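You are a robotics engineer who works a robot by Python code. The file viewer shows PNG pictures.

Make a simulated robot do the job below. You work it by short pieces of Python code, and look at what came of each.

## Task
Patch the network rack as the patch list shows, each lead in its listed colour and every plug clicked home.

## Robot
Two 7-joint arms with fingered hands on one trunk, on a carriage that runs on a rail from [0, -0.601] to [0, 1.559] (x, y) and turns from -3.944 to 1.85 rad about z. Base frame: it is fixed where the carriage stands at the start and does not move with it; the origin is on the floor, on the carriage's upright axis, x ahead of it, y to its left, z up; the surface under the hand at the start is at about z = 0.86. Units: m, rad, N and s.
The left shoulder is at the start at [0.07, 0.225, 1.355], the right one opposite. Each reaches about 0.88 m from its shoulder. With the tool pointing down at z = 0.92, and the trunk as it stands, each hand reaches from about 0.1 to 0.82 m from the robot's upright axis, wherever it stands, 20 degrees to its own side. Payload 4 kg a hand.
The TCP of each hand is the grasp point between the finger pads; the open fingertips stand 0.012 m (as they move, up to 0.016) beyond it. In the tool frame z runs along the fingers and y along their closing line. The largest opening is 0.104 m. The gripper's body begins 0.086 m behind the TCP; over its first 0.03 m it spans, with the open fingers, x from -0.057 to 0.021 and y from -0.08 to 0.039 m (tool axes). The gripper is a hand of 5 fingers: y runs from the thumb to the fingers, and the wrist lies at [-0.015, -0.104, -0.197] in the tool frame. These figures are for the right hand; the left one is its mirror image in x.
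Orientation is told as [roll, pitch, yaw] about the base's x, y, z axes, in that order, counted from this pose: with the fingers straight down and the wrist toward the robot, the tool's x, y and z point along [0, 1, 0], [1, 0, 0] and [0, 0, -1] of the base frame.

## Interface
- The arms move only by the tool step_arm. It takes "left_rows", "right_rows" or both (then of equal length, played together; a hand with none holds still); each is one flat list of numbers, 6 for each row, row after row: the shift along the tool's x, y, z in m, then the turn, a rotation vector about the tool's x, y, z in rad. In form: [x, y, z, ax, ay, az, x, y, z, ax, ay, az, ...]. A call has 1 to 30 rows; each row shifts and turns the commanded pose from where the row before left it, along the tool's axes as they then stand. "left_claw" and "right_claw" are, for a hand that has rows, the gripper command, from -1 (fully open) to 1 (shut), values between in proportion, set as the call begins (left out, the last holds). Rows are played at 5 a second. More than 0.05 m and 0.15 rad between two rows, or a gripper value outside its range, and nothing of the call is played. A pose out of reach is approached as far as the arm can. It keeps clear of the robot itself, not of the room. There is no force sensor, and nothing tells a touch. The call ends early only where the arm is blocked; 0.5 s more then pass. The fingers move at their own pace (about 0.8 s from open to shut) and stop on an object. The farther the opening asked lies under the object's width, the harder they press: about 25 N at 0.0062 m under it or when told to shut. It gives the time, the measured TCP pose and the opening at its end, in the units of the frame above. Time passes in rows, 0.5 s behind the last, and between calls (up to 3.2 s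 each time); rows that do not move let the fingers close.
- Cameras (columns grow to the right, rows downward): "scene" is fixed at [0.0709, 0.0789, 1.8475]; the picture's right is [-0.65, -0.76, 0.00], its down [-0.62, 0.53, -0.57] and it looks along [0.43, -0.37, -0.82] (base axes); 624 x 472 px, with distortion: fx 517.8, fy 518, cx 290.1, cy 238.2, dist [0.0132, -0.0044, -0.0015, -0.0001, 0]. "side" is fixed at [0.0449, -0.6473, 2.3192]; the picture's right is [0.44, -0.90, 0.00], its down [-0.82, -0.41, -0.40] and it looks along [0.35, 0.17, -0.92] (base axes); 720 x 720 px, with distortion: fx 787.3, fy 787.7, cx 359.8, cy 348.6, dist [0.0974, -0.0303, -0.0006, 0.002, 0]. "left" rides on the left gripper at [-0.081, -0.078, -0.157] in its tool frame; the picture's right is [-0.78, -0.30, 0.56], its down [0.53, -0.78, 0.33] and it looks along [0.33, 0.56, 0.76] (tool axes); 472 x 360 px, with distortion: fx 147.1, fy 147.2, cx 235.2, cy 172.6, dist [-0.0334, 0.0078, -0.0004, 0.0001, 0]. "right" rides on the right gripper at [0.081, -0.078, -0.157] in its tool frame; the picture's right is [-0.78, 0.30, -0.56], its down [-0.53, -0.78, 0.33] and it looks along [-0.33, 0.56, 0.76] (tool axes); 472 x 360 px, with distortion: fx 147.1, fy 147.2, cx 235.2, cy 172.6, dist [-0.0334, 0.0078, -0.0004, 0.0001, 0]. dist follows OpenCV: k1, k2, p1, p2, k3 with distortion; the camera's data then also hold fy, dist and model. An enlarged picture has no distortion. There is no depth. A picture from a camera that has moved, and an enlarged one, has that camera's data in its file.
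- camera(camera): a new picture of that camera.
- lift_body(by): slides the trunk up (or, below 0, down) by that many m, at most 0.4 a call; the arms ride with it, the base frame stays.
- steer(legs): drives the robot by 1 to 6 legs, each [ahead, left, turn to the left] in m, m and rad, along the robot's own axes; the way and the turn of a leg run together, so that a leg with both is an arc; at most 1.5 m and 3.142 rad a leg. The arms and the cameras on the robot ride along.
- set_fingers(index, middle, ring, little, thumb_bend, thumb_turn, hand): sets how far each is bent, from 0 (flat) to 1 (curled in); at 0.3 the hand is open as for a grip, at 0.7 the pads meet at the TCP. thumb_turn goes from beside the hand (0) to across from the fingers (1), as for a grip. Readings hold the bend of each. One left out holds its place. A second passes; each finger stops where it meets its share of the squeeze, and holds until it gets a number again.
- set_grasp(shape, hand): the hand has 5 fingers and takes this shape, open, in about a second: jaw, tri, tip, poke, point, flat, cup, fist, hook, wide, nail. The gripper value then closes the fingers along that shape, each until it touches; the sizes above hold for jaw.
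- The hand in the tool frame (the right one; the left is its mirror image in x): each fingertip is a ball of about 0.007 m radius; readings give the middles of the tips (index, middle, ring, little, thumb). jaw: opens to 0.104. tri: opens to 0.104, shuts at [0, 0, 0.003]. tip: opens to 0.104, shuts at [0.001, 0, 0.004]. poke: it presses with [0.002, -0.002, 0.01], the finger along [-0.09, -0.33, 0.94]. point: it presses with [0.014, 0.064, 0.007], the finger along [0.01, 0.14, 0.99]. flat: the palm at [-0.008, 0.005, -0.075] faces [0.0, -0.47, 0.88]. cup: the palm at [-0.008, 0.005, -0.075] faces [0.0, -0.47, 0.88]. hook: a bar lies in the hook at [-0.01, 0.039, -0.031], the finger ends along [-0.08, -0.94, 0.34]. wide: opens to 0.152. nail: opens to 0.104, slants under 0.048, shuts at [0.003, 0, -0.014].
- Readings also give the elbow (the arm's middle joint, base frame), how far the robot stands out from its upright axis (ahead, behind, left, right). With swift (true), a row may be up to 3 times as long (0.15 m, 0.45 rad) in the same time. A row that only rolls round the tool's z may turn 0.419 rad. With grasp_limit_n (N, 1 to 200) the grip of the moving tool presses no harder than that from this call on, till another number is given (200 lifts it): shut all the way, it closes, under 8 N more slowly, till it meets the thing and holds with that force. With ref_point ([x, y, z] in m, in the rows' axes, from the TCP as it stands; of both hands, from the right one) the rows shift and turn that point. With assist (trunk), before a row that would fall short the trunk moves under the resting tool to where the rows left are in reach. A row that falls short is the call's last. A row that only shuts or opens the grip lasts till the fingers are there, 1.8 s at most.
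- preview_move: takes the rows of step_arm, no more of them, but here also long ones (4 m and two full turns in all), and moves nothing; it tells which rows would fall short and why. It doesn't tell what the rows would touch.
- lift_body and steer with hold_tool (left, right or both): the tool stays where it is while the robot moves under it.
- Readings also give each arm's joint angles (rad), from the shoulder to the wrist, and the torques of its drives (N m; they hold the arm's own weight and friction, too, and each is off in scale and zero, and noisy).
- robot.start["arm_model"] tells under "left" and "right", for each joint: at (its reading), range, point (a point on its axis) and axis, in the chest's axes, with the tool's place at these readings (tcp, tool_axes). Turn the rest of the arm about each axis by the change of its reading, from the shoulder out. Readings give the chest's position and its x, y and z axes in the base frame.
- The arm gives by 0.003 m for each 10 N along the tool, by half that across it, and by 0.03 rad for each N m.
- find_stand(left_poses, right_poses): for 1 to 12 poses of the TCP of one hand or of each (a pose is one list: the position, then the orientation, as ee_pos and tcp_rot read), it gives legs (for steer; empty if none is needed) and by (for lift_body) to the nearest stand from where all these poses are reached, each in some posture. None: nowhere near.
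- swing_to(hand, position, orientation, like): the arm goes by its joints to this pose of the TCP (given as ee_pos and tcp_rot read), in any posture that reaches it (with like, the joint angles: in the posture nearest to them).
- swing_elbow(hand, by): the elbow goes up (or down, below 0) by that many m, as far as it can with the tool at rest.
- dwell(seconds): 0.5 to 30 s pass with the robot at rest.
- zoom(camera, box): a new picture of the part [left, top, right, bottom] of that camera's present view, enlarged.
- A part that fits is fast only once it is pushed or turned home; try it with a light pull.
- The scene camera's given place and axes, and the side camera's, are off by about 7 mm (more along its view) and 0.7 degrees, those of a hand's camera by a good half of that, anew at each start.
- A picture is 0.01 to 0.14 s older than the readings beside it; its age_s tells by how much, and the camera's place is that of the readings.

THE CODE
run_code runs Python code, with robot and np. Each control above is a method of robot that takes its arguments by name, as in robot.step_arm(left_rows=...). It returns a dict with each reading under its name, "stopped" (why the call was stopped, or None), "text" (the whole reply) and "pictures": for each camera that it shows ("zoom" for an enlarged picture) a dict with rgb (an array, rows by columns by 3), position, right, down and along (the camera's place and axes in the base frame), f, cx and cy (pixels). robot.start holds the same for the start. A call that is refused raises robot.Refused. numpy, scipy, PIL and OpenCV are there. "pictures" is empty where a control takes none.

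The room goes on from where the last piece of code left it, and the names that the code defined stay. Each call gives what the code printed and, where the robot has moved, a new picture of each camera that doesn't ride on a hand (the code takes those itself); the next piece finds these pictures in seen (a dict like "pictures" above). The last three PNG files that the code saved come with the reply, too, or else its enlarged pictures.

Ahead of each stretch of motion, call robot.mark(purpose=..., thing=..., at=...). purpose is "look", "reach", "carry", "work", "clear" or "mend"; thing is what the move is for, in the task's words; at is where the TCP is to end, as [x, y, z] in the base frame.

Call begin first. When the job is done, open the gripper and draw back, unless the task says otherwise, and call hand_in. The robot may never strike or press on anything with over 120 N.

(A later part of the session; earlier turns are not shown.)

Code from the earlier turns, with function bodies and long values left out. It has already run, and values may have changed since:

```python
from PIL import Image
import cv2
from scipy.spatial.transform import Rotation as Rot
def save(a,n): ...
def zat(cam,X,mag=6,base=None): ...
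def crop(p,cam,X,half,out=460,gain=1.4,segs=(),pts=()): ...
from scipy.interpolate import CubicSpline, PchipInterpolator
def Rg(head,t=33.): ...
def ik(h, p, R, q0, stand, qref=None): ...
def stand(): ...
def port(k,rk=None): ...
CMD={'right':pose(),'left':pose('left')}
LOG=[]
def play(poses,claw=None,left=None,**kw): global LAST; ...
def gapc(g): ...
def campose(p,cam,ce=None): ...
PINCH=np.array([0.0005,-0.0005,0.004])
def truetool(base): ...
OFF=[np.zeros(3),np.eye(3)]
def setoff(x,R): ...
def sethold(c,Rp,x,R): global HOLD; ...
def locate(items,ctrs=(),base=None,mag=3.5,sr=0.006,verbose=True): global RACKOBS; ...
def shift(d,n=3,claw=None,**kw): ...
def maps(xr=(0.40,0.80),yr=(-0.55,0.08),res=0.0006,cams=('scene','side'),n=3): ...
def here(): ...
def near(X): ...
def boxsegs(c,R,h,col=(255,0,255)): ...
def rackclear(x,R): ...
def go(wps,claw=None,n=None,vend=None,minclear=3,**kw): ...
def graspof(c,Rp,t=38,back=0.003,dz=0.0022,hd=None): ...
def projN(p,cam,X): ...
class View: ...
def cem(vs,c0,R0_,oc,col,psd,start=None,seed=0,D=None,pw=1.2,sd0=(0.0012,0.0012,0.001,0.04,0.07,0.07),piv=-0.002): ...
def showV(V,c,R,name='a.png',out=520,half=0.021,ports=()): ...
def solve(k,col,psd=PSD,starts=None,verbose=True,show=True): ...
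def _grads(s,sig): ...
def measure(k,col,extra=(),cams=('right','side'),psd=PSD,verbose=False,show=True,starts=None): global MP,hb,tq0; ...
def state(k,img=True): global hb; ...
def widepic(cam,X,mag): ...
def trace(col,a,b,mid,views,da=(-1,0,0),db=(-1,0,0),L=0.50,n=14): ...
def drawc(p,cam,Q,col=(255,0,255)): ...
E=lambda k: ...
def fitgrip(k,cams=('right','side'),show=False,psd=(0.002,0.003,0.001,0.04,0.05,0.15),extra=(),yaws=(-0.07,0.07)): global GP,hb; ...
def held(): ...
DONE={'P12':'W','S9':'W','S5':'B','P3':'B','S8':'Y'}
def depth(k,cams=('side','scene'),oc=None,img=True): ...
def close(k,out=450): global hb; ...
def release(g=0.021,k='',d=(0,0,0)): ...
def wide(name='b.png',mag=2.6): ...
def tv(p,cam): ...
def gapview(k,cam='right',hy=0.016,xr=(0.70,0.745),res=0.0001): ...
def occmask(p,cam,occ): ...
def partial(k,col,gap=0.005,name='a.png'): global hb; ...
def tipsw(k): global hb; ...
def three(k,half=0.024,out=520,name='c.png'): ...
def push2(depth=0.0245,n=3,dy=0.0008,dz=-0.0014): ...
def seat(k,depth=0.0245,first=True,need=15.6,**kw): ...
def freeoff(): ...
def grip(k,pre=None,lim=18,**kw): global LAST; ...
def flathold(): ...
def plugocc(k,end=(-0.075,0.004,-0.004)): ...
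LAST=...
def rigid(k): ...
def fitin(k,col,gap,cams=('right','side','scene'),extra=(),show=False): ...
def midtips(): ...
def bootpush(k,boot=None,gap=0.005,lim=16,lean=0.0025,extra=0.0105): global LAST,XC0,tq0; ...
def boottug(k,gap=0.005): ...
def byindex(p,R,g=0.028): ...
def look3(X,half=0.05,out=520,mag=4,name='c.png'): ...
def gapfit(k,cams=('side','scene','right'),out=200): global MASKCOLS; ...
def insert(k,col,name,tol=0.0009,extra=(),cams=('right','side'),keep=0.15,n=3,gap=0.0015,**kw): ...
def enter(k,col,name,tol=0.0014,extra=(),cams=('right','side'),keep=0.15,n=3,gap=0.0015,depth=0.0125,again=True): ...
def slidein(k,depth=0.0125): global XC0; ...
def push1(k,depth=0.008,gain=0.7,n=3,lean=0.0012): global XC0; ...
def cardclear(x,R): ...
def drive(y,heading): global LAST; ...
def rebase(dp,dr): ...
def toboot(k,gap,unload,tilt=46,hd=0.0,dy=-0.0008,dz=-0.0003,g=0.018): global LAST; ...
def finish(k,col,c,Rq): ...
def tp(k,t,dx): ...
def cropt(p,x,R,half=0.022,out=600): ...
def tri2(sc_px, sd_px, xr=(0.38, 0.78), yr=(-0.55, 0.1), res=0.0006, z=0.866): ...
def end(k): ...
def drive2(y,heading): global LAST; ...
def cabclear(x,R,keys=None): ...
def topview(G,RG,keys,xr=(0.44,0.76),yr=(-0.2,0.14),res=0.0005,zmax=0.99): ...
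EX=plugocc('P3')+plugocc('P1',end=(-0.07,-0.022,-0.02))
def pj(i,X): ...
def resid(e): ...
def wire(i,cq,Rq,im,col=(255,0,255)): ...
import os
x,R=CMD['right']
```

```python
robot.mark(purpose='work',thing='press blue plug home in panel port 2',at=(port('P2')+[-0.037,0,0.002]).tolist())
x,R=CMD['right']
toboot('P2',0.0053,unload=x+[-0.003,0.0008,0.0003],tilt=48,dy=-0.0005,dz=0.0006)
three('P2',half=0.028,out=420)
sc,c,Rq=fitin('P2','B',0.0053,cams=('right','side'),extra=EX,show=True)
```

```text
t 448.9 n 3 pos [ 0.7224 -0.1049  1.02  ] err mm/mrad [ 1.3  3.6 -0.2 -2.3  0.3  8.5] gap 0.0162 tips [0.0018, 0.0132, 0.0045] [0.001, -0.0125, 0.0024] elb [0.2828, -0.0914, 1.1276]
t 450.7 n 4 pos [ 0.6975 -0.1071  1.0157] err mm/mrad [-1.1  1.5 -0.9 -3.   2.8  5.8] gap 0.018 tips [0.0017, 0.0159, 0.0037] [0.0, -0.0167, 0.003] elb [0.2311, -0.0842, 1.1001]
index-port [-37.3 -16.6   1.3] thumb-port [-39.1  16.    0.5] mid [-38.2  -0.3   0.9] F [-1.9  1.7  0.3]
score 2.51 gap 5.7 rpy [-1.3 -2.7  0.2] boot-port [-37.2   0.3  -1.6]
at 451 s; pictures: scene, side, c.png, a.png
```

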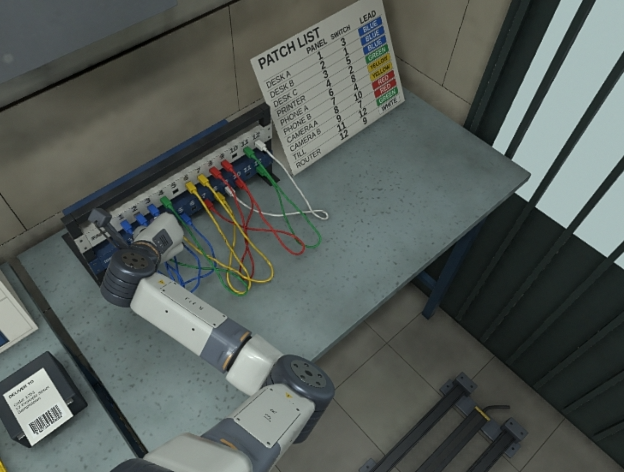

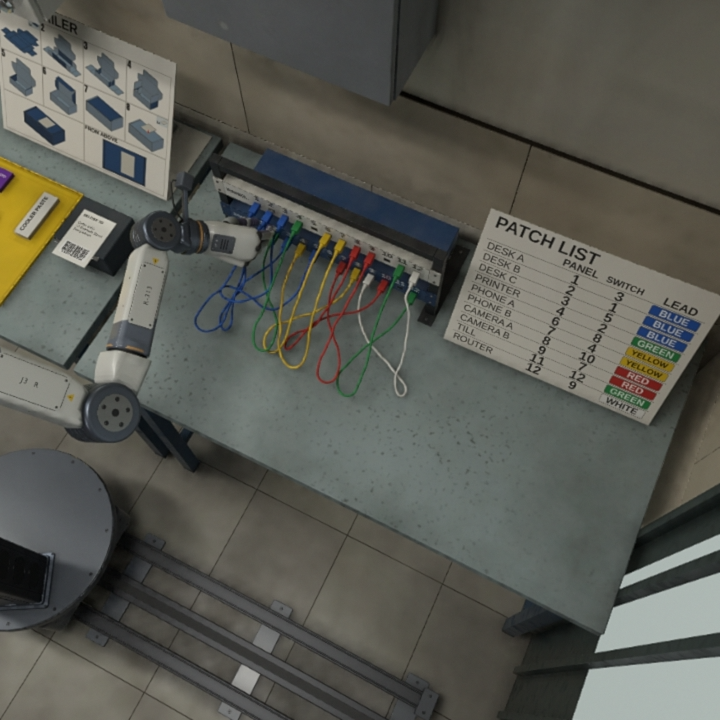

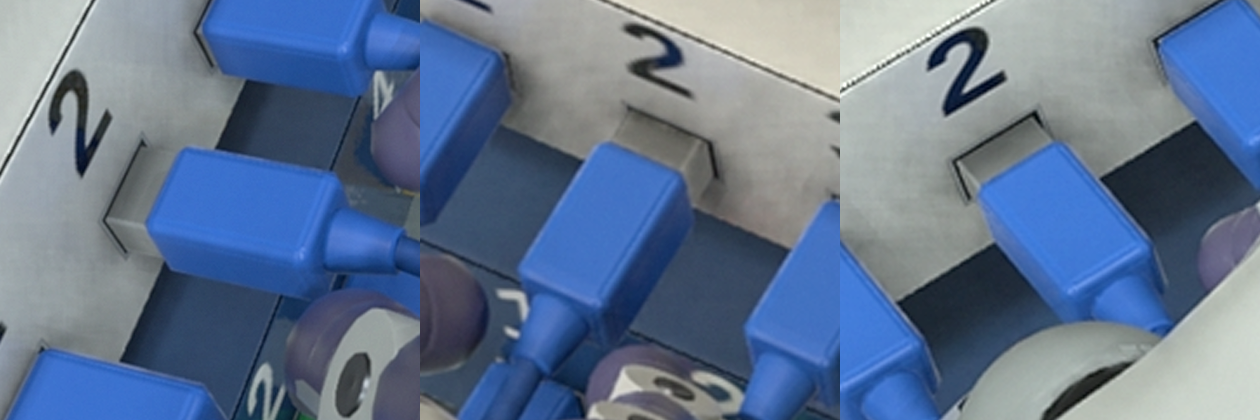

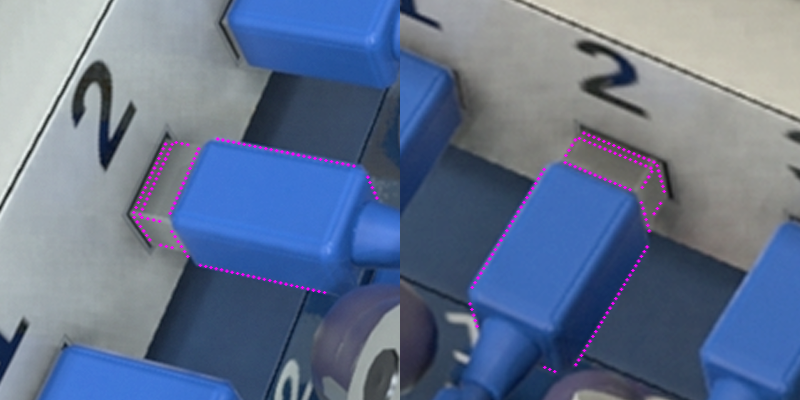

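```python
finish('P2','B',c,Rq)
```

```text
adjust [ 1.6  0.  -2.5]
t 451.5 n 1 pos [ 0.6983 -0.1062  1.0138] err mm/mrad [-1.9  2.4 -0.4 -3.   2.8  5.8] gap 0.0189 tips [0.0017, 0.0159, 0.0037] [0.0005, -0.0162, 0.0025] elb [0.2356, -0.0835, 1.0997]
t 453.0 n 1 pos [ 0.7002 -0.1057  1.0131] err mm/mrad [ 0.   2.9 -1.1 -4.   5.8  3.8] gap 0.0024 tips [0.0012, 0.0072, 0.0031] [0.0, -0.0099, 0.0032] elb [0.2319, -0.0816, 1.0991]
index-port [-37.1  -8.1  -2.1] thumb-port [-37.9   9.   -3.1] mid [-37.5   0.4  -2.6] F [0. 0. 0.]
t 454.3 n 4 pos [ 0.7068 -0.1075  1.0139] err mm/mrad [-9.6 -0.9 -1.  -4.   9.8 -3.2] gap 0.0009 tips [0.0012, 0.0072, 0.0031] [-0.0001, -0.0083, 0.0028] elb [0.2442, -0.0815, 1.1018]
index-port [-29.2  -8.5  -0.9] thumb-port [-30.2   7.   -1.8] mid [-29.7  -0.7  -1.3] F [20.5  1.6  1. ]
t 455.2 n 2 pos [ 0.7041 -0.1071  1.0159] err mm/mrad [ 1.9  2.  -0.8 -2.   5.8  3.8] gap 0.0007 tips [0.0017, 0.0066, 0.0039] [0.0002, -0.0087, 0.0016] elb [0.2363, -0.0808, 1.1032]
index-port [-30.6  -7.7  -0.1] thumb-port [-33.3   7.6   0.3] mid [-32.   -0.    0.1] F [-3.4 -1.4  1.3]
at 455 s; pictures: scene, side, c.png, s.png
```

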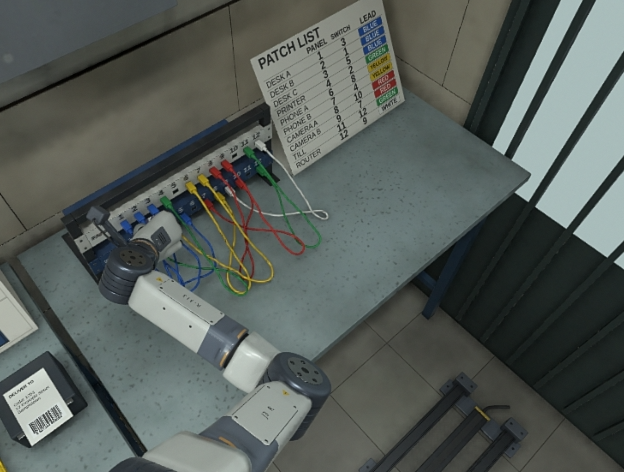

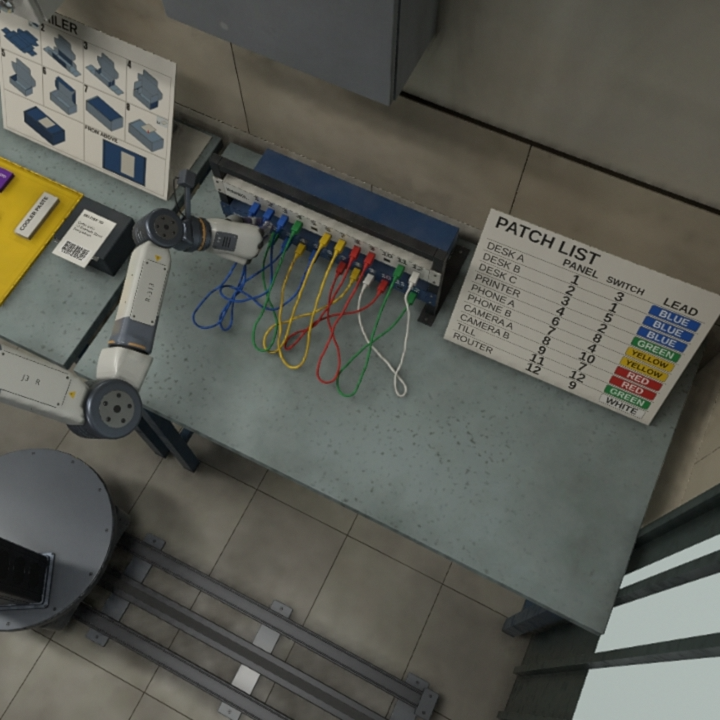

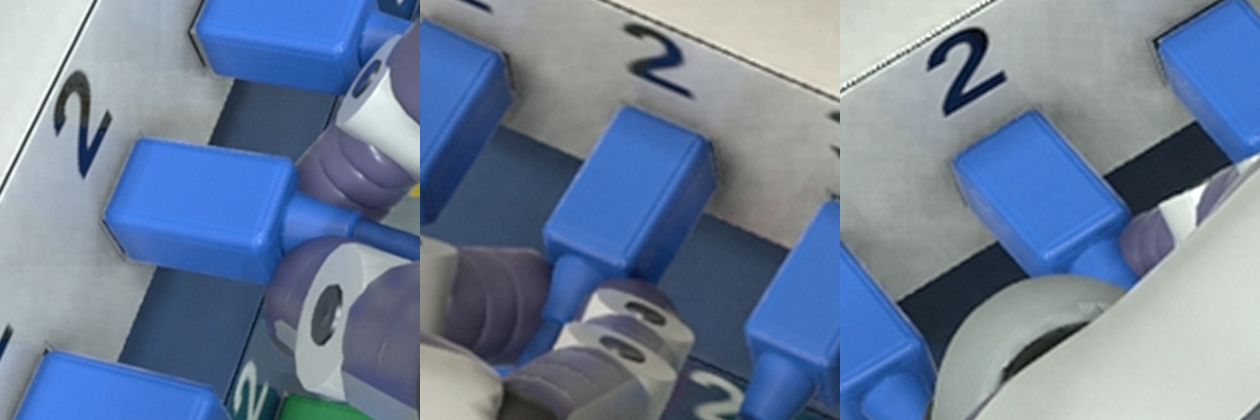

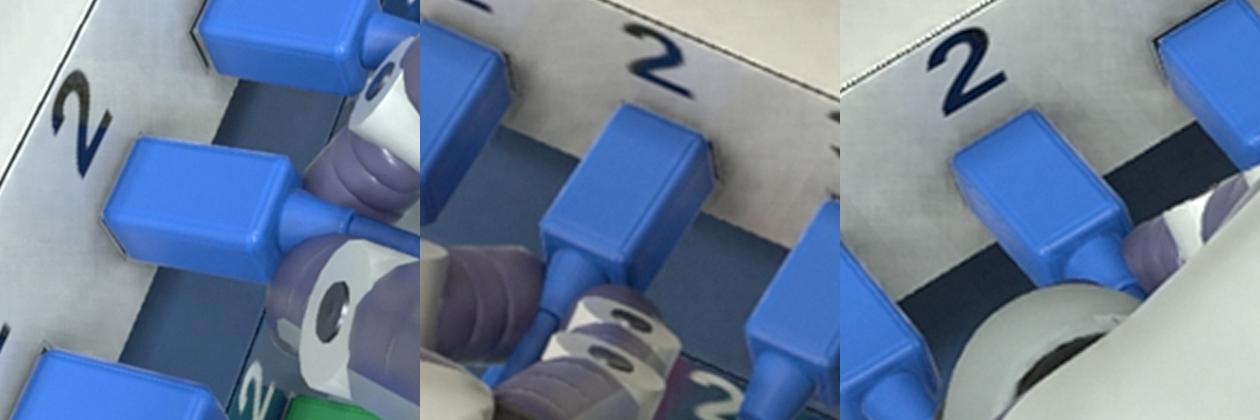

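```python
release(0.016,'in panel port 2',d=(0.0015,0,-0.0003))
x,R=here(); pe=np.array([0.58,-0.05,1.12])
robot.mark(purpose='clear',thing='patched rack',at=pe.tolist())
wps=[(x+[-0.016,0,0.028],Rg(0,47),0.02),(np.array([0.635,-0.085,1.085]),Rg(0,42),0.03),(pe,Rg(0,38),0.03)]
go(wps,claw=gapc(0.022))
hb=robot.camera(camera='right')['pictures']['right']; locate([],near(port('P4')),hb)
print(len(DONE),DONE)
ims={}
for k in ['P%d'%i for i in range(1,13)]+['S%d'%i for i in range(1,13)]:
    if k in DONE:
        try: ims[k]=gapfit(k,('side','scene'))
        except Exception as ex: print(k,'fail',ex)
ks=list(ims); 
for k in ks: cv2.putText(ims[k],k,(4,18),0,0.6,(255,255,0),2)
while len(ks)%4: ks.append(ks[-1])
save(np.vstack([np.hstack([ims[k] for k in ks[i:i+4]]) for i in range(0,len(ks),4)]),'all.png')
```

```text
t 455.9 n 1 pos [ 0.7029 -0.1067  1.0161] err mm/mrad [-0.8  2.4 -0.3 -5.   3.8  5.8] gap 0.0121 tips [0.0008, 0.0129, 0.0047] [-0.0006, -0.0147, 0.0033] elb [0.2363, -0.0808, 1.1032]
t 458.0 n 8 pos [ 0.5788 -0.0512  1.1186] err mm/mrad [-1.2  0.4 -1.4 -2.  -3.8  5.8] gap 0.0218 tips [-0.0004, 0.0178, 0.0042] [0.0004, -0.0188, 0.0028] elb [0.2088, -0.1098, 1.1207]
locate n 90 / 90 pe [ 0.9  0.7 -0.6  0.5 -0.  -0.7] med px 0.08
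20 {'P12': 'W', 'S9': 'W', 'S5': 'B', 'P3': 'B', 'S8': 'Y', 'P6': 'Y', 'S7': 'R', 'P9': 'R', 'S10': 'R', 'P8': 'R', 'S2': 'G', 'S3': 'B', 'P1': 'B', 'S12': 'G', 'P11': 'G', 'S4': 'Y', 'P7': 'Y', 'P4': 'G', 'S1': 'B', 'P2': 'B'}
P1 score 3.30 gap -0.05 rpy [ 0.1 -1.4 -0.6] front yz [ 0.4 -0.2]
P2 score 3.32 gap 0.04 rpy [-0.6  2.1 -0.1] front yz [0.4 0.2]
P3 score 3.28 gap 0.69 rpy [-0.9 -1.2 -0.4] front yz [ 0.1 -0.2]
P4 score 3.55 gap 0.10 rpy [-0.7  0.9 -0.1] front yz [0.3 0. ]
P6 score 4.75 gap 0.71 rpy [-0.3 -1.  -2.6] front yz [0.5 0. ]
P7 score 4.67 gap 0.33 rpy [-1.4 -1.6  0.2] front yz [ 0.3 -0.1]
P8 score 4.18 gap 0.68 rpy [-1.3 -0.5  2.8] front yz [-0.2 -0.1]
P9 score 4.10 gap 0.56 rpy [-1.  -1.1  1.2] front yz [-0.2 -0.2]
P11 score 3.55 gap 0.38 rpy [-1.3 -2.4 -0.5] front yz [ 0.4 -0.3]
P12 score 4.79 gap 0.51 rpy [-1.   0.3  2.3] front yz [-0.1 -0.1]
S1 score 1.95 gap 0.40 rpy [-0.2  3.5  1.5] front yz [0.4 0.3]
S2 score 1.80 gap 0.36 rpy [-0.  -0.1  1.7] front yz [0.1 0.1]
S3 score 1.87 gap 0.36 rpy [-0.6  1.8  0.1] front yz [0.4 0.1]
S4 score 4.47 gap -0.01 rpy [-0.3  1.4  0.3] front yz [0.4 0.2]
S5 score 3.37 gap 0.49 rpy [-0.6 -0.8  2.2] front yz [-0.1 -0.2]
S7 score 4.06 gap 0.38 rpy [0.2 0.  0.8] front yz [ 0.3 -0.1]
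S8 score 4.25 gap 1.14 rpy [-1.5 -0.5  2.3] front yz [0. 0.]
S9 score 4.25 gap 0.95 rpy [-1.5 -0.1 -2.3] front yz [ 0.5 -0.1]
S10 score 3.86 gap 0.25 rpy [-1.2 -0.5 -0.6] front yz [ 0.4 -0. ]
S12 score 2.69 gap 0.35 rpy [1.4 2.7 0.8] front yz [0.4 0.5]
at 458 s; pictures: scene, side, all.png
```

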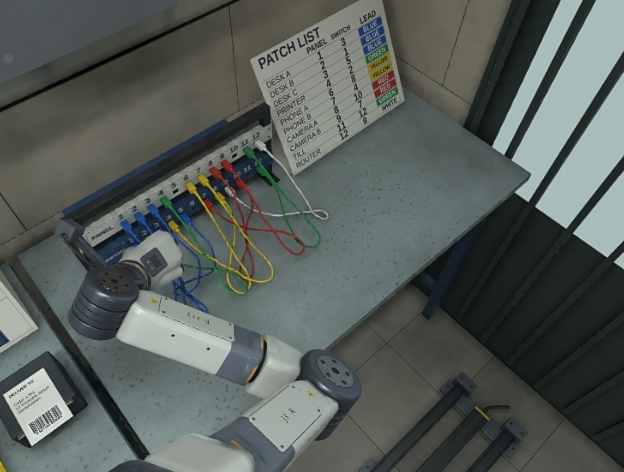

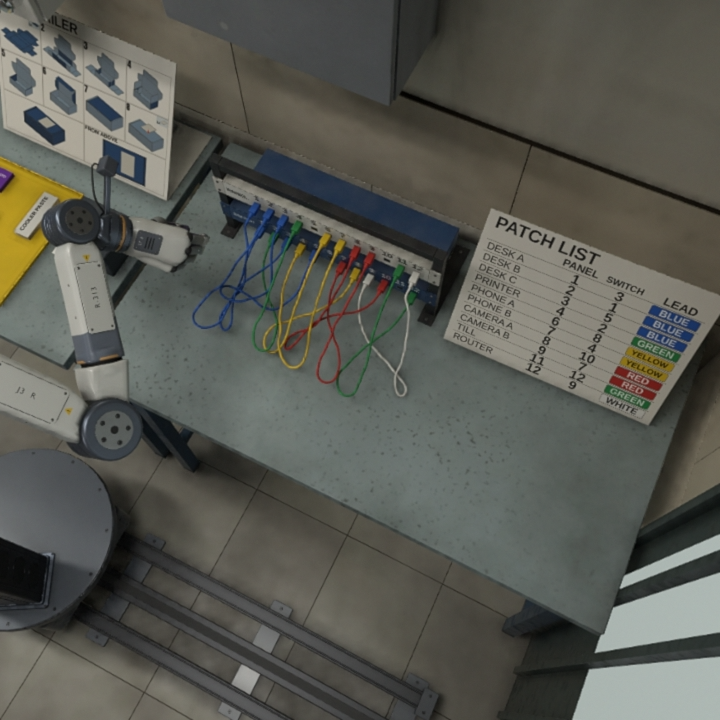

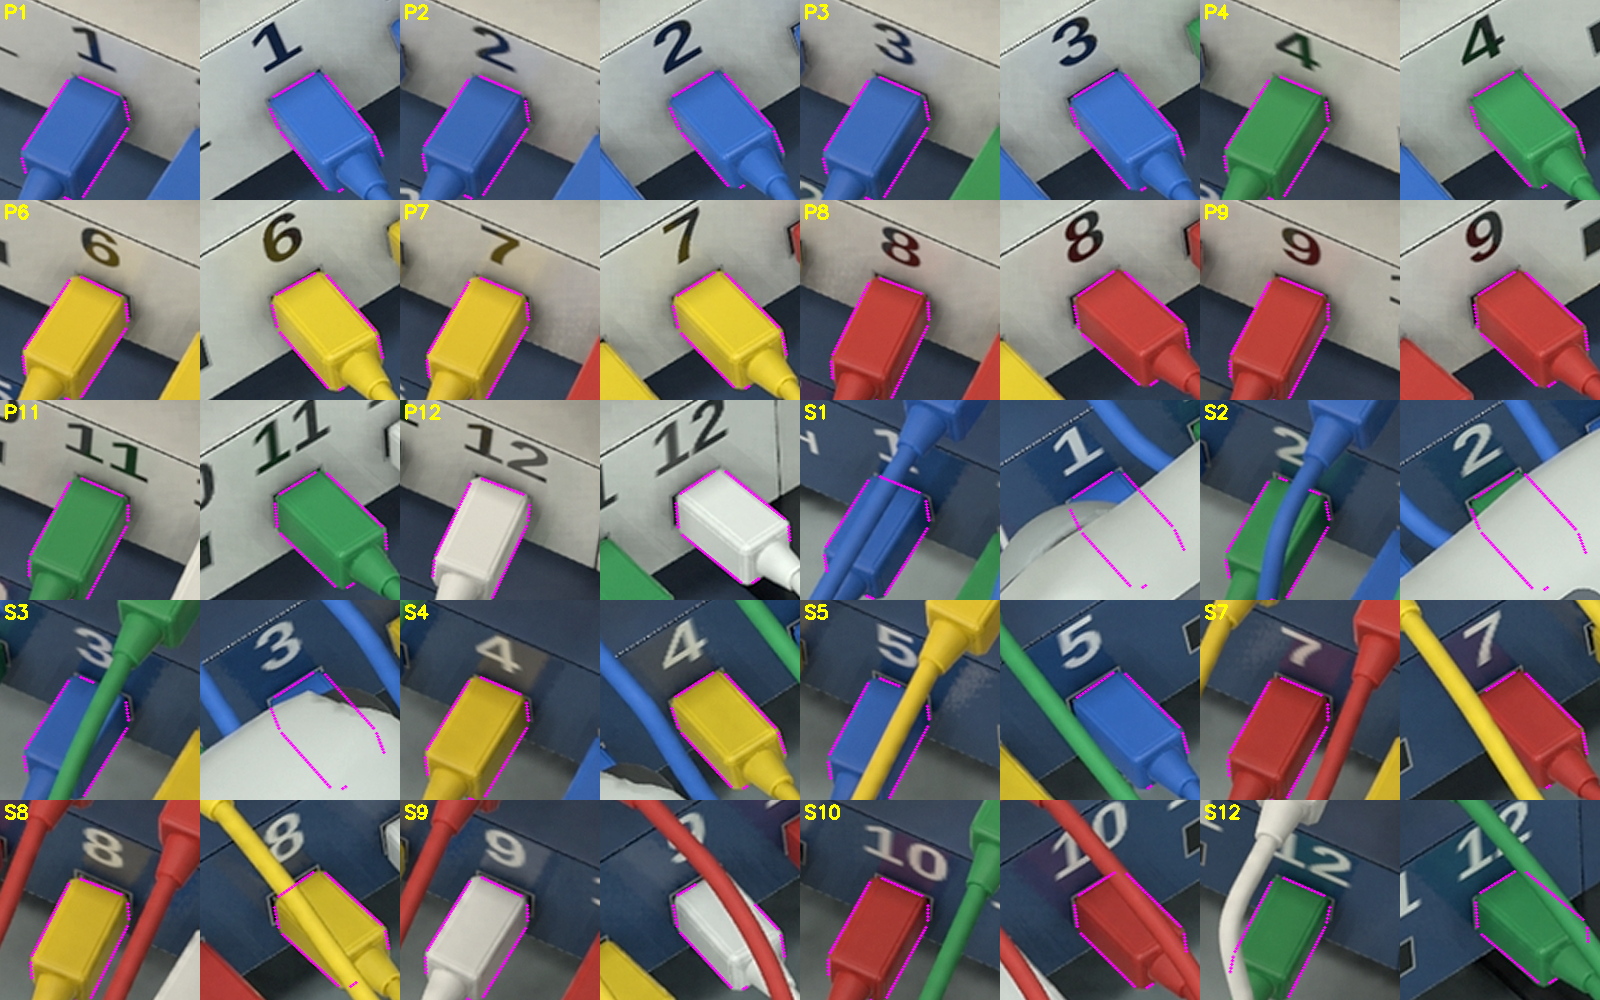

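```python
rows=[]
for cam in('side','scene','right'):
    ims=[]
    for k in('S4','S7','S8','S9','S10'):
        X=port(k)+[-0.003,0,0]; p=zat(cam,X,6,hb if cam=='right' else None)
        if cam=='right': p['_pe']=hb['_pe']
        Rc,t=campose(p,cam); im=crop(p,cam,X,0.015*p['f']/((X-t)@Rc[:,2]),380); cv2.putText(im,k,(4,18),0,0.6,(255,255,0),2); ims.append(im)
    rows.append(np.hstack(ims))
save(np.vstack(rows),'cmp.png')
print(len(LOG))
```

```text
279
at 458 s; pictures: cmp.png
```

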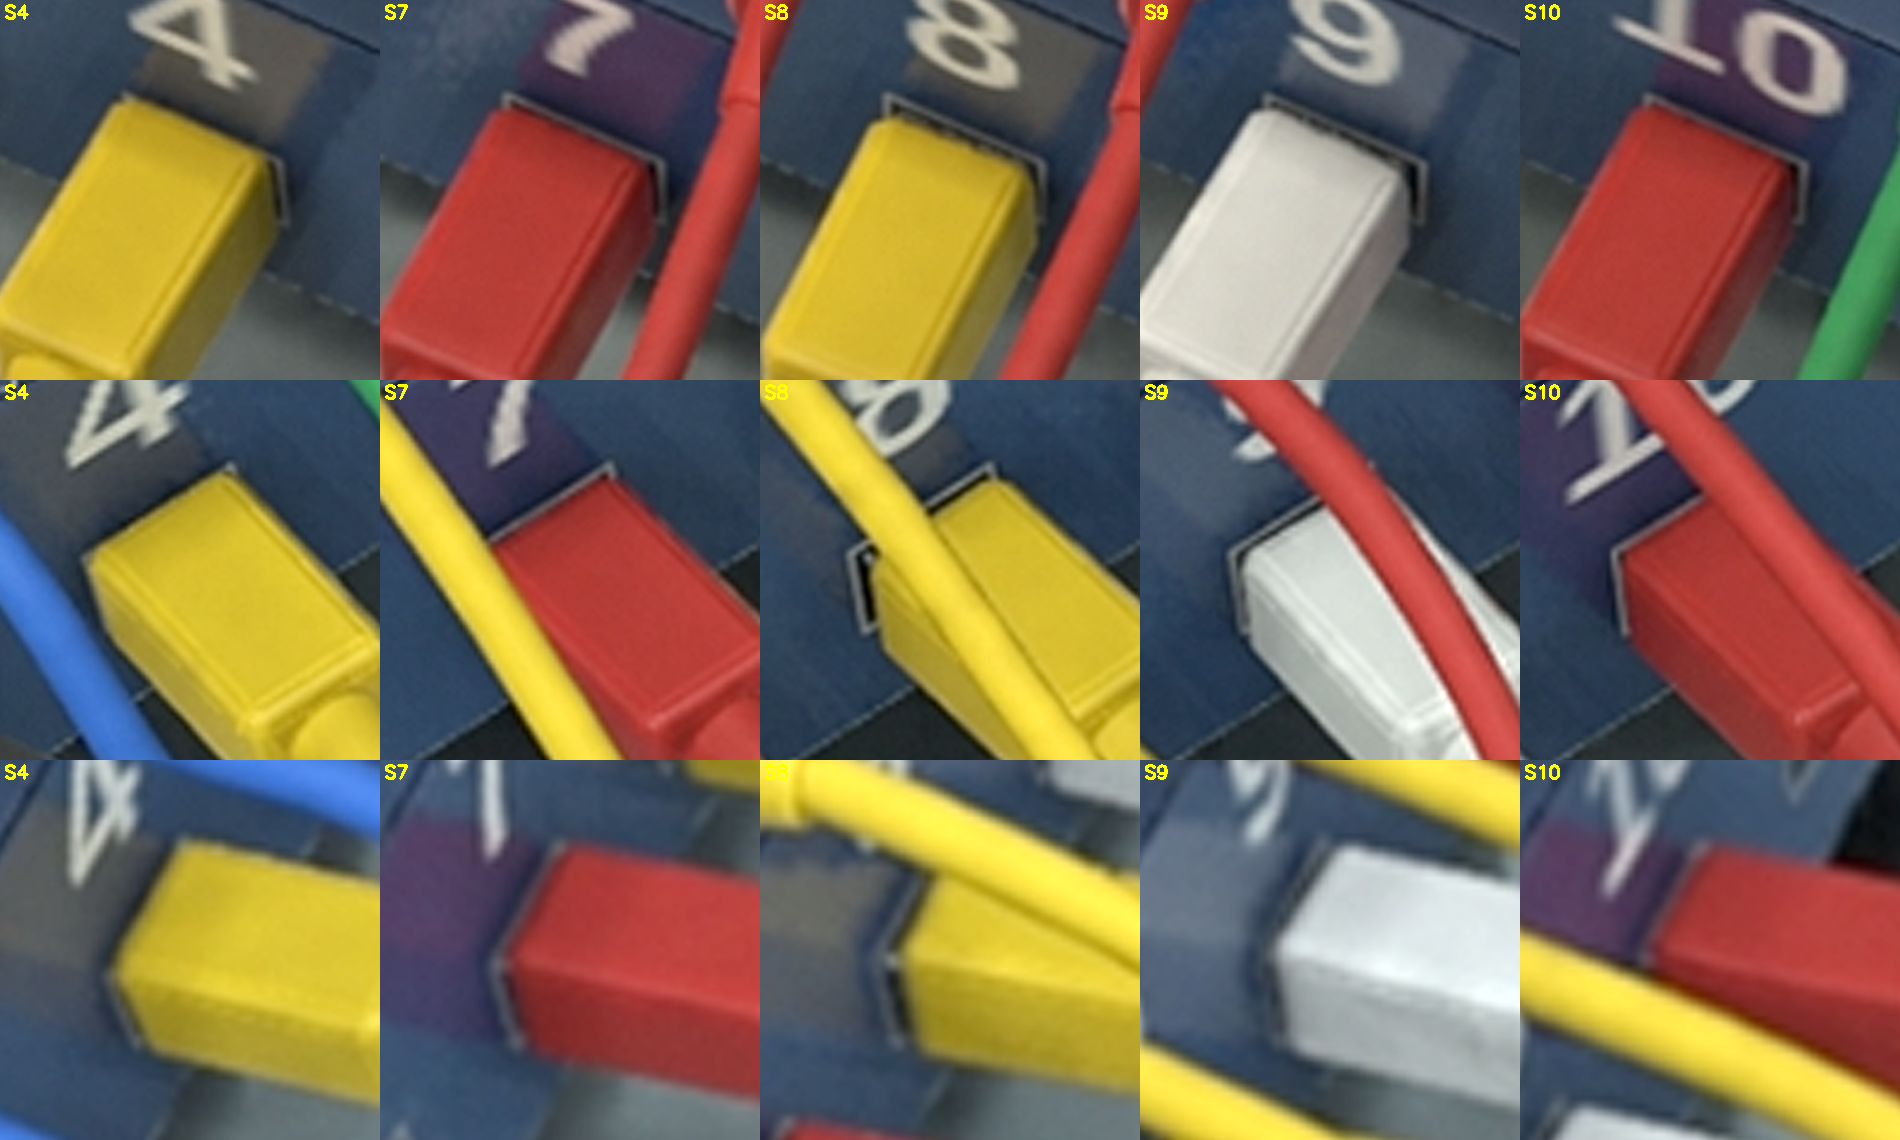

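```python
fs=sorted(os.listdir('.')); print(len(fs),fs[:40],fs[-40:])
print([ (i,np.round(e[:3]*1e3,1).tolist()) for i,e in enumerate(LOG) if abs(e[0])>0.006])
```

```text
42 ['.link', '.mark', '.new', '.shown', 'a.png', 'all.png', 'b.png', 'c.png', 'ca.png', 'cb.png', 'cc.png', 'cd.png', 'cmp.png', 'g.png', 'h.png', 'k_right.png', 'k_side.png', 'l.png', 'l1.png', 'lh_s.png', 'm_scene.png', 'm_side.png', 'now.json', 'o1.png', 'o2.png', 'ov.png', 'p.png', 'pics', 'printed.txt', 'r1.png', 'r2.png', 'rh_c.png', 'rh_r.png', 's.png', 'sa.png', 'sb.png', 'sc.png', 'sd.png', 'z.png', 'z1.png'] ['.new', '.shown', 'a.png', 'all.png', 'b.png', 'c.png', 'ca.png', 'cb.png', 'cc.png', 'cd.png', 'cmp.png', 'g.png', 'h.png', 'k_right.png', 'k_side.png', 'l.png', 'l1.png', 'lh_s.png', 'm_scene.png', 'm_side.png', 'now.json', 'o1.png', 'o2.png', 'ov.png', 'p.png', 'pics', 'printed.txt', 'r1.png', 'r2.png', 'rh_c.png', 'rh_r.png', 's.png', 'sa.png', 'sb.png', 'sc.png', 'sd.png', 'z.png', 'z1.png', 'z2.png', 'z3.png']
[(7, [-6.1, 0.4, 0.5]), (8, [-7.9, 1.3, 1.1]), (25, [-9.1, 1.6, 2.5]), (33, [-7.9, 1.1, 1.5]), (44, [-8.5, -0.6, 1.5]), (56, [-6.5, 0.6, 2.6]), (64, [-9.3, 1.5, 2.6]), (67, [-10.6, 2.3, 2.6]), (68, [-9.1, 2.1, 0.8]), (69, [-9.1, 4.4, 1.5]), (70, [-8.9, -0.3, 1.6]), (76, [-9.3, 2.1, 3.8]), (77, [-7.0, -0.0, 4.2]), (87, [-6.6, 0.7, 3.4]), (102, [-9.0, 0.8, 3.9]), (103, [-10.1, -2.5, 2.8]), (105, [-9.1, -1.7, 4.0]), (106, [-11.1, -3.0, 5.0]), (107, [-10.3, -6.3, 4.9]), (113, [-9.9, 1.0, 3.3]), (114, [-10.5, -3.7, 3.7]), (118, [-8.0, -0.5, 3.5]), (128, [-9.3, -0.9, 2.3]), (133, [-8.5, -1.6, 0.3]), (145, [-6.7, 0.5, 2.1]), (161, [-8.3, -2.7, 0.1]), (170, [-8.7, -0.0, 2.2]), (180, [-11.3, -1.1, 3.4]), (185, [-8.8, -0.3, 0.8]), (197, [-8.7, -2.9, 3.4]), (212, [-11.3, -2.2, 0.8]), (227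, [-11.1, -3.7, 4.4]), (228, [-12.2, -4.1, 4.3]), (229, [-13.7, -2.8, 4.1]), (243, [-9.6, 1.5, -0.6]), (257, [-11.6, -1.2, -2.1]), (275, [-9.6, -0.9, -1.0])]
at 458 s; pictures: none, as the robot has not moved
```

```python
fs=sorted([f for f in os.listdir('pics') if f.endswith('.png')],key=lambda f:int(f.split('_')[0]) if f.split('_')[0].isdigit() else -1); print(len(fs),fs[:5],fs[-5:])
z=[f for f in fs if 'zoom' in f]; im=Image.open('pics/'+z[-1]); print(im.size,im.info)
```

```text
3265 ['000_scene.png', '000_left.png', '000_right.png', '000_side.png', '001_scene.png'] ['3494_zoom.png', '3495_zoom.png', '3496_zoom.png', '3497_zoom.png', '3498_zoom.png']
(472, 357) {}
at 458 s; pictures: none, as the robot has not moved
```

```python
ref={k:zat('side',port(k)-[0.008,0,0]) for k in('S8','S9')}
sh=ref['S8']['rgb'].shape; print(sh)
sm=lambda a:cv2.resize(np.asarray(a).astype(np.uint8),(90,90),interpolation=cv2.INTER_AREA).astype(float)
RS={k:sm(p['rgb']) for k,p in ref.items()}; hits={k:[] for k in ref}
for f in z[:1500]:
    im=Image.open('pics/'+f)
    if im.size!=(sh[1],sh[0]): continue
    a=sm(im.convert('RGB'))
    for k in ref:
        g=lambda q:(q[:40].mean(2)-q[:40].mean())/q[:40].mean(2).std()
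        cc=(g(a)*g(RS[k])).mean()
        if cc>0.7: hits[k].append((f,round(cc,2)))
print(hits)
save(np.zeros((8,8,3),np.uint8),'z.png')
```

```text
(720, 720, 3)
{'S8': [('392_zoom.png', np.float64(0.8)), ('403_zoom.png', np.float64(0.77)), ('413_zoom.png', np.float64(0.78)), ('479_zoom.png', np.float64(0.78)), ('489_zoom.png', np.float64(0.79)), ('499_zoom.png', np.float64(0.78)), ('643_zoom.png', np.float64(0.86)), ('653_zoom.png', np.float64(0.81)), ('663_zoom.png', np.float64(0.83)), ('673_zoom.png', np.float64(0.78)), ('675_zoom.png', np.float64(0.73)), ('708_zoom.png', np.float64(0.71)), ('856_zoom.png', np.float64(0.72)), ('857_zoom.png', np.float64(0.72)), ('923_zoom.png', np.float64(0.84)), ('933_zoom.png', np.float64(0.81)), ('943_zoom.png', np.float64(0.83)), ('958_zoom.png', np.float64(0.8)), ('978_zoom.png', np.float64(0.8)), ('989_zoom.png', np.float64(0.79)), ('1000_zoom.png', np.float64(0.8)), ('1014_zoom.png', np.float64(0.71)), ('1025_zoom.png', np.float64(0.71)), ('1036_zoom.png', np.float64(0.71)), ('1047_zoom.png', np.float64(0.71)), ('1053_zoom.png', np.float64(0.71)), ('1064_zoom.png', np.float64(0.81)), ('1076_zoom.png', np.float64(0.81)), ('1357_zoom.png', np.float64(0.72)), ('1500_zoom.png', np.float64(0.71)), ('1522_zoom.png', np.float64(0.71)), ('1534_zoom.png', np.float64(0.71)), ('1551_zoom.png', np.float64(0.71)), ('1563_zoom.png', np.float64(0.71)), ('1575_zoom.png', np.float64(0.71)), ('1587_zoom.png', np.float64(0.72)), ('1803_zoom.png', np.float64(0.82)), ('1805_zoom.png', np.float64(0.82)), ('1807_zoom.png', np.float64(0.84)), ('1809_zoom.png', np.float64(0.78)), ('1811_zoom.png', np.float64(0.71)), ('1897_zoom.png', np.float64(0.76)), ('1914_zoom.png', np.float64(0.74)), ('1931_zoom.png', np.float64(0.75)), ('1933_zoom.png', np.float64(0.75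))], 'S9': [('392_zoom.png', np.float64(0.81)), ('403_zoom.png', np.float64(0.79)), ('413_zoom.png', np.float64(0.79)), ('479_zoom.png', np.float64(0.76)), ('489_zoom.png', np.float64(0.77)), ('499_zoom.png', np.float64(0.76)), ('643_zoom.png', np.float64(0.81)), ('653_zoom.png', np.float64(0.76)), ('663_zoom.png', np.float64(0.79)), ('673_zoom.png', np.float64(0.77)), ('675_zoom.png', np.float64(0.71)), ('856_zoom.png', np.float64(0.79)), ('857_zoom.png', np.float64(0.73)), ('923_zoom.png', np.float64(0.79)), ('933_zoom.png', np.float64(0.75)), ('943_zoom.png', np.float64(0.77)), ('958_zoom.png', np.float64(0.74)), ('978_zoom.png', np.float64(0.74)), ('989_zoom.png', np.float64(0.74)), ('1000_zoom.png', np.float64(0.74)), ('1064_zoom.png', np.float64(0.77)), ('1076_zoom.png', np.float64(0.78)), ('1357_zoom.png', np.float64(0.74)), ('1374_zoom.png', np.float64(0.7)), ('1500_zoom.png', np.float64(0.72)), ('1522_zoom.png', np.float64(0.72)), ('1534_zoom.png', np.float64(0.72)), ('1551_zoom.png', np.float64(0.72)), ('1563_zoom.png', np.float64(0.72)), ('1575_zoom.png', np.float64(0.72)), ('1587_zoom.png', np.float64(0.72)), ('1803_zoom.png', np.float64(0.8)), ('1805_zoom.png', np.float64(0.78)), ('1807_zoom.png', np.float64(0.82)), ('1809_zoom.png', np.float64(0.84)), ('1811_zoom.png', np.float64(0.74)), ('1897_zoom.png', np.float64(0.72)), ('1914_zoom.png', np.float64(0.7)), ('1931_zoom.png', np.float64(0.72)), ('1933_zoom.png', np.float64(0.71))]}
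at 458 s; pictures: z.png
```

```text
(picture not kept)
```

```python
def tile(n):
    a=np.array(Image.open('pics/%d_zoom.png'%n).convert('RGB'))[290:430,290:430]; a=cv2.resize(a,(380,380),interpolation=cv2.INTER_CUBIC); a=(255*np.clip(a/255*1.4,0,1)**0.85).astype(np.uint8); cv2.putText(a,str(n),(4,18),0,0.6,(255,255,0),2); return a
def tnow(k):
    a=cv2.resize(np.asarray(ref[k]['rgb']).astype(np.uint8)[290:430,290:430],(380,380),interpolation=cv2.INTER_CUBIC); a=(255*np.clip(a/255*1.4,0,1)**0.85).astype(np.uint8); cv2.putText(a,'now '+k,(4,18),0,0.6,(255,255,0),2); return a
save(np.vstack([np.hstack([tile(392),tile(403),tile(413),tile(479),tnow('S9')]),np.hstack([tile(643),tile(653),tile(663),tile(673),tnow('S8')])]),'cmp.png')
```

```text
at 458 s; pictures: cmp.png
```

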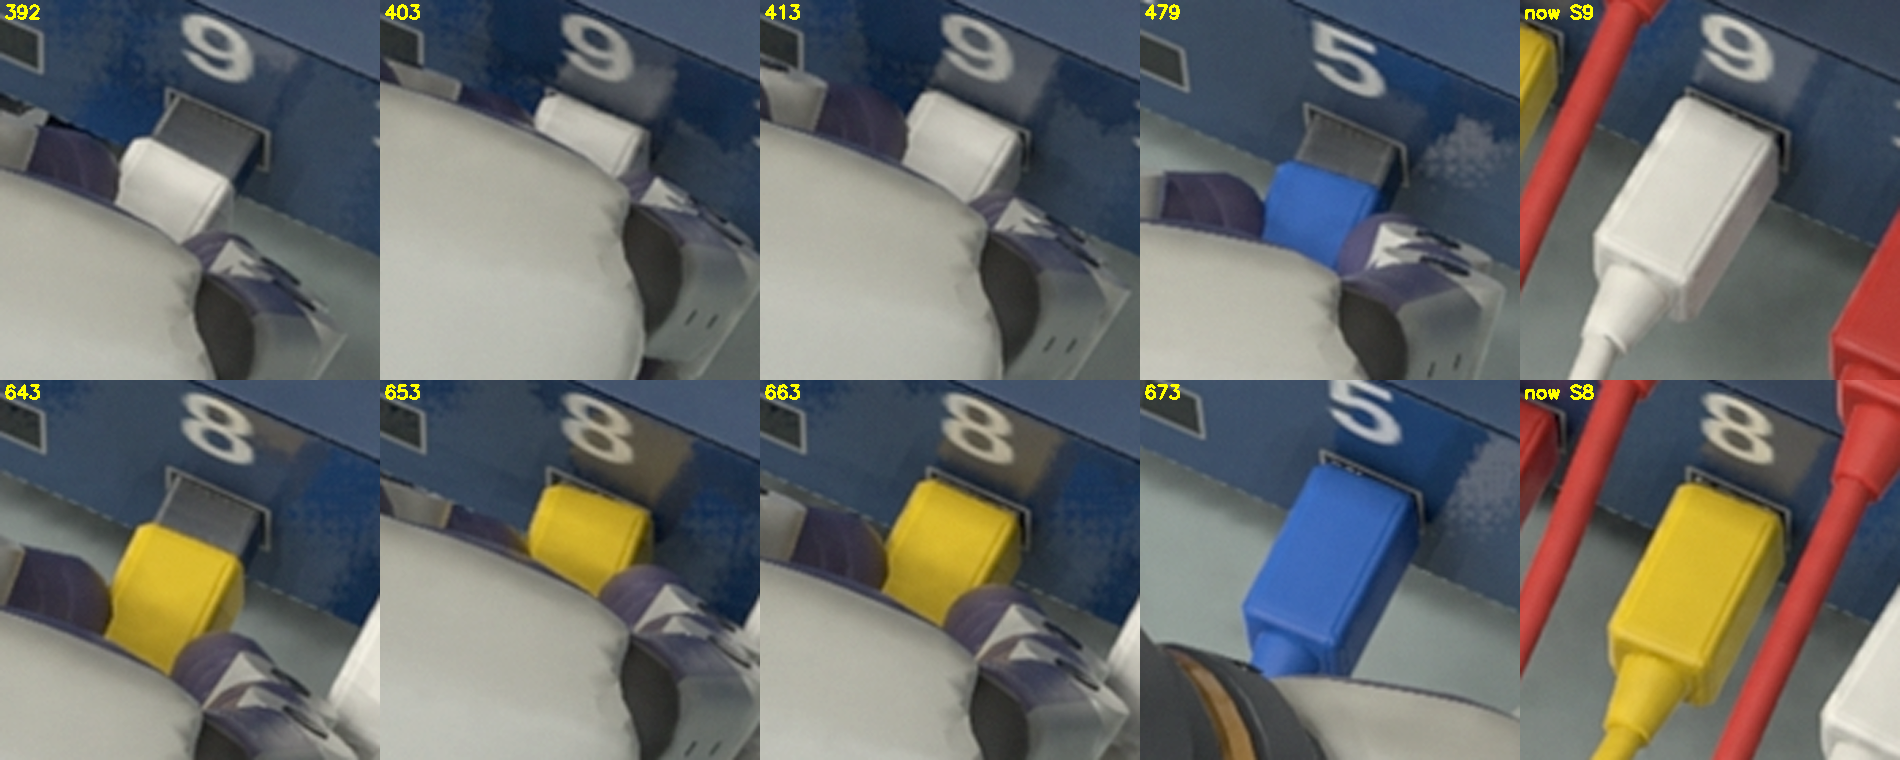

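```python
maps((0.45,0.78),(-0.52,-0.10),0.0005,n=2)
```

```text
at 458 s; pictures: m_scene.png, m_side.png
```

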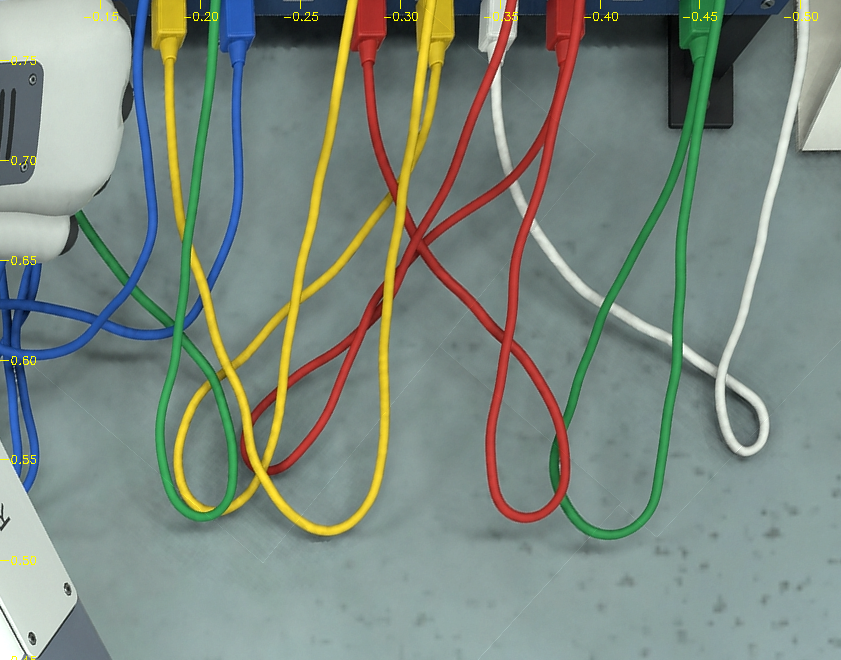

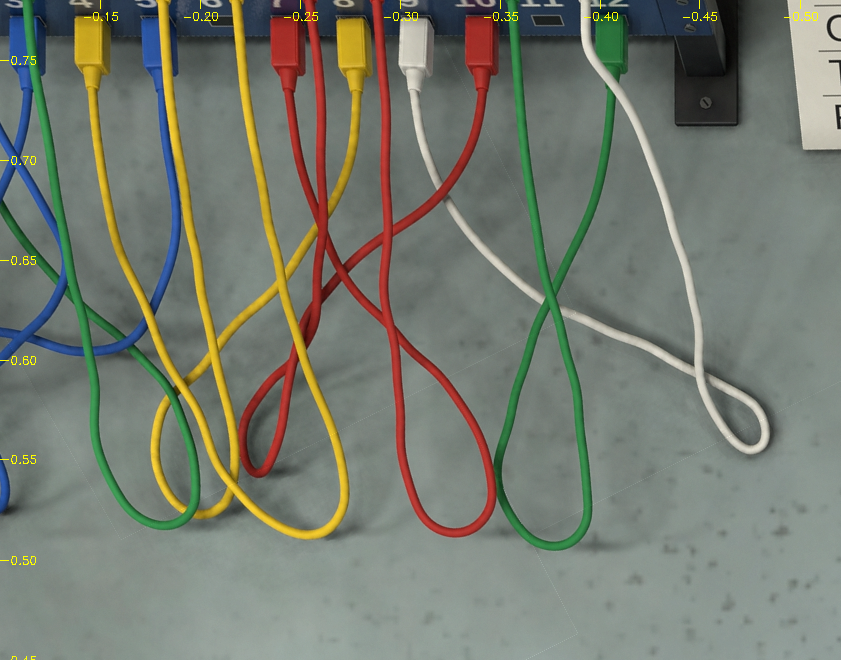

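```python
kw=dict(xr=(0.45,0.78),yr=(-0.52,-0.10),res=0.0005)
def poly3(A,B,n=40):
    # polylines in the scene and side maps -> 3D points, by the best epipolar match in order
    def dense(P,m):
        P=np.array(P,float); s=np.r_[0,np.cumsum(np.linalg.norm(np.diff(P,axis=0),axis=1))]; return CubicSpline(s/s[-1],P)(np.linspace(0,1,m))
    a=dense(A,n); b=dense(B,200); out=[]
    for i,p in enumerate(a):
        c=[tri2(p,q,**kw) for q in b]; cost=np.array([e for X,e in c])*1e3+np.abs(np.linspace(0,1,200)-i/(n-1))*12
        out.append(c[int(cost.argmin())][0])
    return np.array(out)
A8=poly3([(510,0),(482,100),(460,170),(425,240),(375,310),(335,400),(290,462)],[(312,0),(320,100),(322,200),(318,290),(298,360),(283,420),(268,468)],14)
A9=poly3([(578,0),(556,110),(530,200),(514,280),(508,350),(493,420),(497,495)],[(380,0),(385,110),(388,200),(385,280),(394,350),(402,440),(420,510)],14)
A7=poly3([(430,0),(418,100),(403,200),(390,280),(384,380),(381,470)],[(236,0),(245,100),(265,200),(283,290),(316,390),(345,490)],14)
for n_,A in(('P7',A7),('P8',A8),('P9',A9)): print(n_,np.round(A,3).tolist())
q0=np.array(LAST['right_joint angles'])
for k in('S8','S9'):
    p,R=tp(k,48,-0.031); print(k,ik('right',p,R,q0,stand()))
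```

```text
P7 [[0.68, -0.261, 1.005], [0.668, -0.261, 0.999], [0.658, -0.262, 0.992], [0.646, -0.263, 0.985], [0.636, -0.263, 0.977], [0.625, -0.264, 0.97], [0.614, -0.264, 0.961], [0.603, -0.265, 0.952], [0.592, -0.266, 0.942], [0.581, -0.268, 0.933], [0.569, -0.271, 0.923], [0.557, -0.274, 0.913], [0.544, -0.277, 0.904], [0.53, -0.279, 0.897]]
P8 [[0.681, -0.296, 1.003], [0.67, -0.294, 0.995], [0.659, -0.293, 0.988], [0.646, -0.291, 0.981], [0.635, -0.289, 0.973], [0.624, -0.287, 0.963], [0.616, -0.283, 0.951], [0.609, -0.279, 0.937], [0.601, -0.272, 0.925], [0.59, -0.266, 0.917], [0.575, -0.259, 0.912], [0.56, -0.254, 0.907], [0.548, -0.248, 0.898], [0.54, -0.239, 0.884]]
P9 [[0.68, -0.325, 1.004], [0.667, -0.325, 0.999], [0.655, -0.324, 0.993], [0.644, -0.323, 0.986], [0.632, -0.321, 0.979], [0.619, -0.319, 0.973], [0.605, -0.317, 0.968], [0.592, -0.317, 0.961], [0.578, -0.317, 0.955], [0.563, -0.318, 0.95], [0.549, -0.318, 0.943], [0.536, -0.317, 0.935], [0.521, -0.319, 0.928], [0.505, -0.324, 0.924]]
S8 (array([ 0.0268,  0.5278,  0.971 ,  1.1142, -0.1113, -0.6184,  1.5242]), np.float64(4.577566798522237e-16), np.float64(0.9292196004020021), array([ 0.2754, -0.02  ,  1.069 ]))
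S9 (array([ 0.0273,  0.6022,  0.985 ,  0.9945, -0.0402, -0.5584,  1.4733]), np.float64(1.5700924586837752e-16), np.float64(0.9596227551157906), array([ 0.285 , -0.0385,  1.0837]))
at 458 s; pictures: none, as the robot has not moved
```

```python
OFF[0]=np.array([-0.0015,0.0015,-0.0008]); OFF[1]=Rot.from_rotvec([-0.003,0.001,0.005]).as_matrix()
R48=Rg(0,48); at=lambda p:np.array(p)-R48@PINCH
robot.mark(purpose='reach',thing='yellow plug in switch port 8, standing 1 mm proud',at=at(port('S8')+[-0.0325,0,0]).tolist())
wps=[(at([0.60,-0.23,1.08]),Rg(0,45)),(at([0.618,-0.304,1.02]),R48,0.03),(at([0.640,-0.306,0.978]),R48,0.015)]
go(wps,claw=gapc(0.002))
hb=robot.camera(camera='right')['pictures']['right']; locate([],near(port('P8')),hb); x,R=truetool(hb); setoff(x,R); print(LAST['right_bend']); wide(mag=2.8)
```

```text
t 460.9 n 13 pos [ 0.6396 -0.3065  0.9809] err mm/mrad [ 1.4  1.5 -0.2 -2.  -0.2  6.8] gap 0.0002 tips [0.0016, 0.0052, 0.0042] [-0.0007, -0.0035, 0.0035] elb [0.1768, -0.099, 1.1096]
locate n 37 / 37 pe [-0.2 -0.9  1.  -0.3 -0.4 -1.2] med px 0.16
true-cmd mm [1.6 1.5 0.9] mrad [-3.2  2.3  7.4]
[0.7, 1.0, 1.0, 1.0, 0.7, 1.0]
at 461 s; pictures: scene, side, b.png
```

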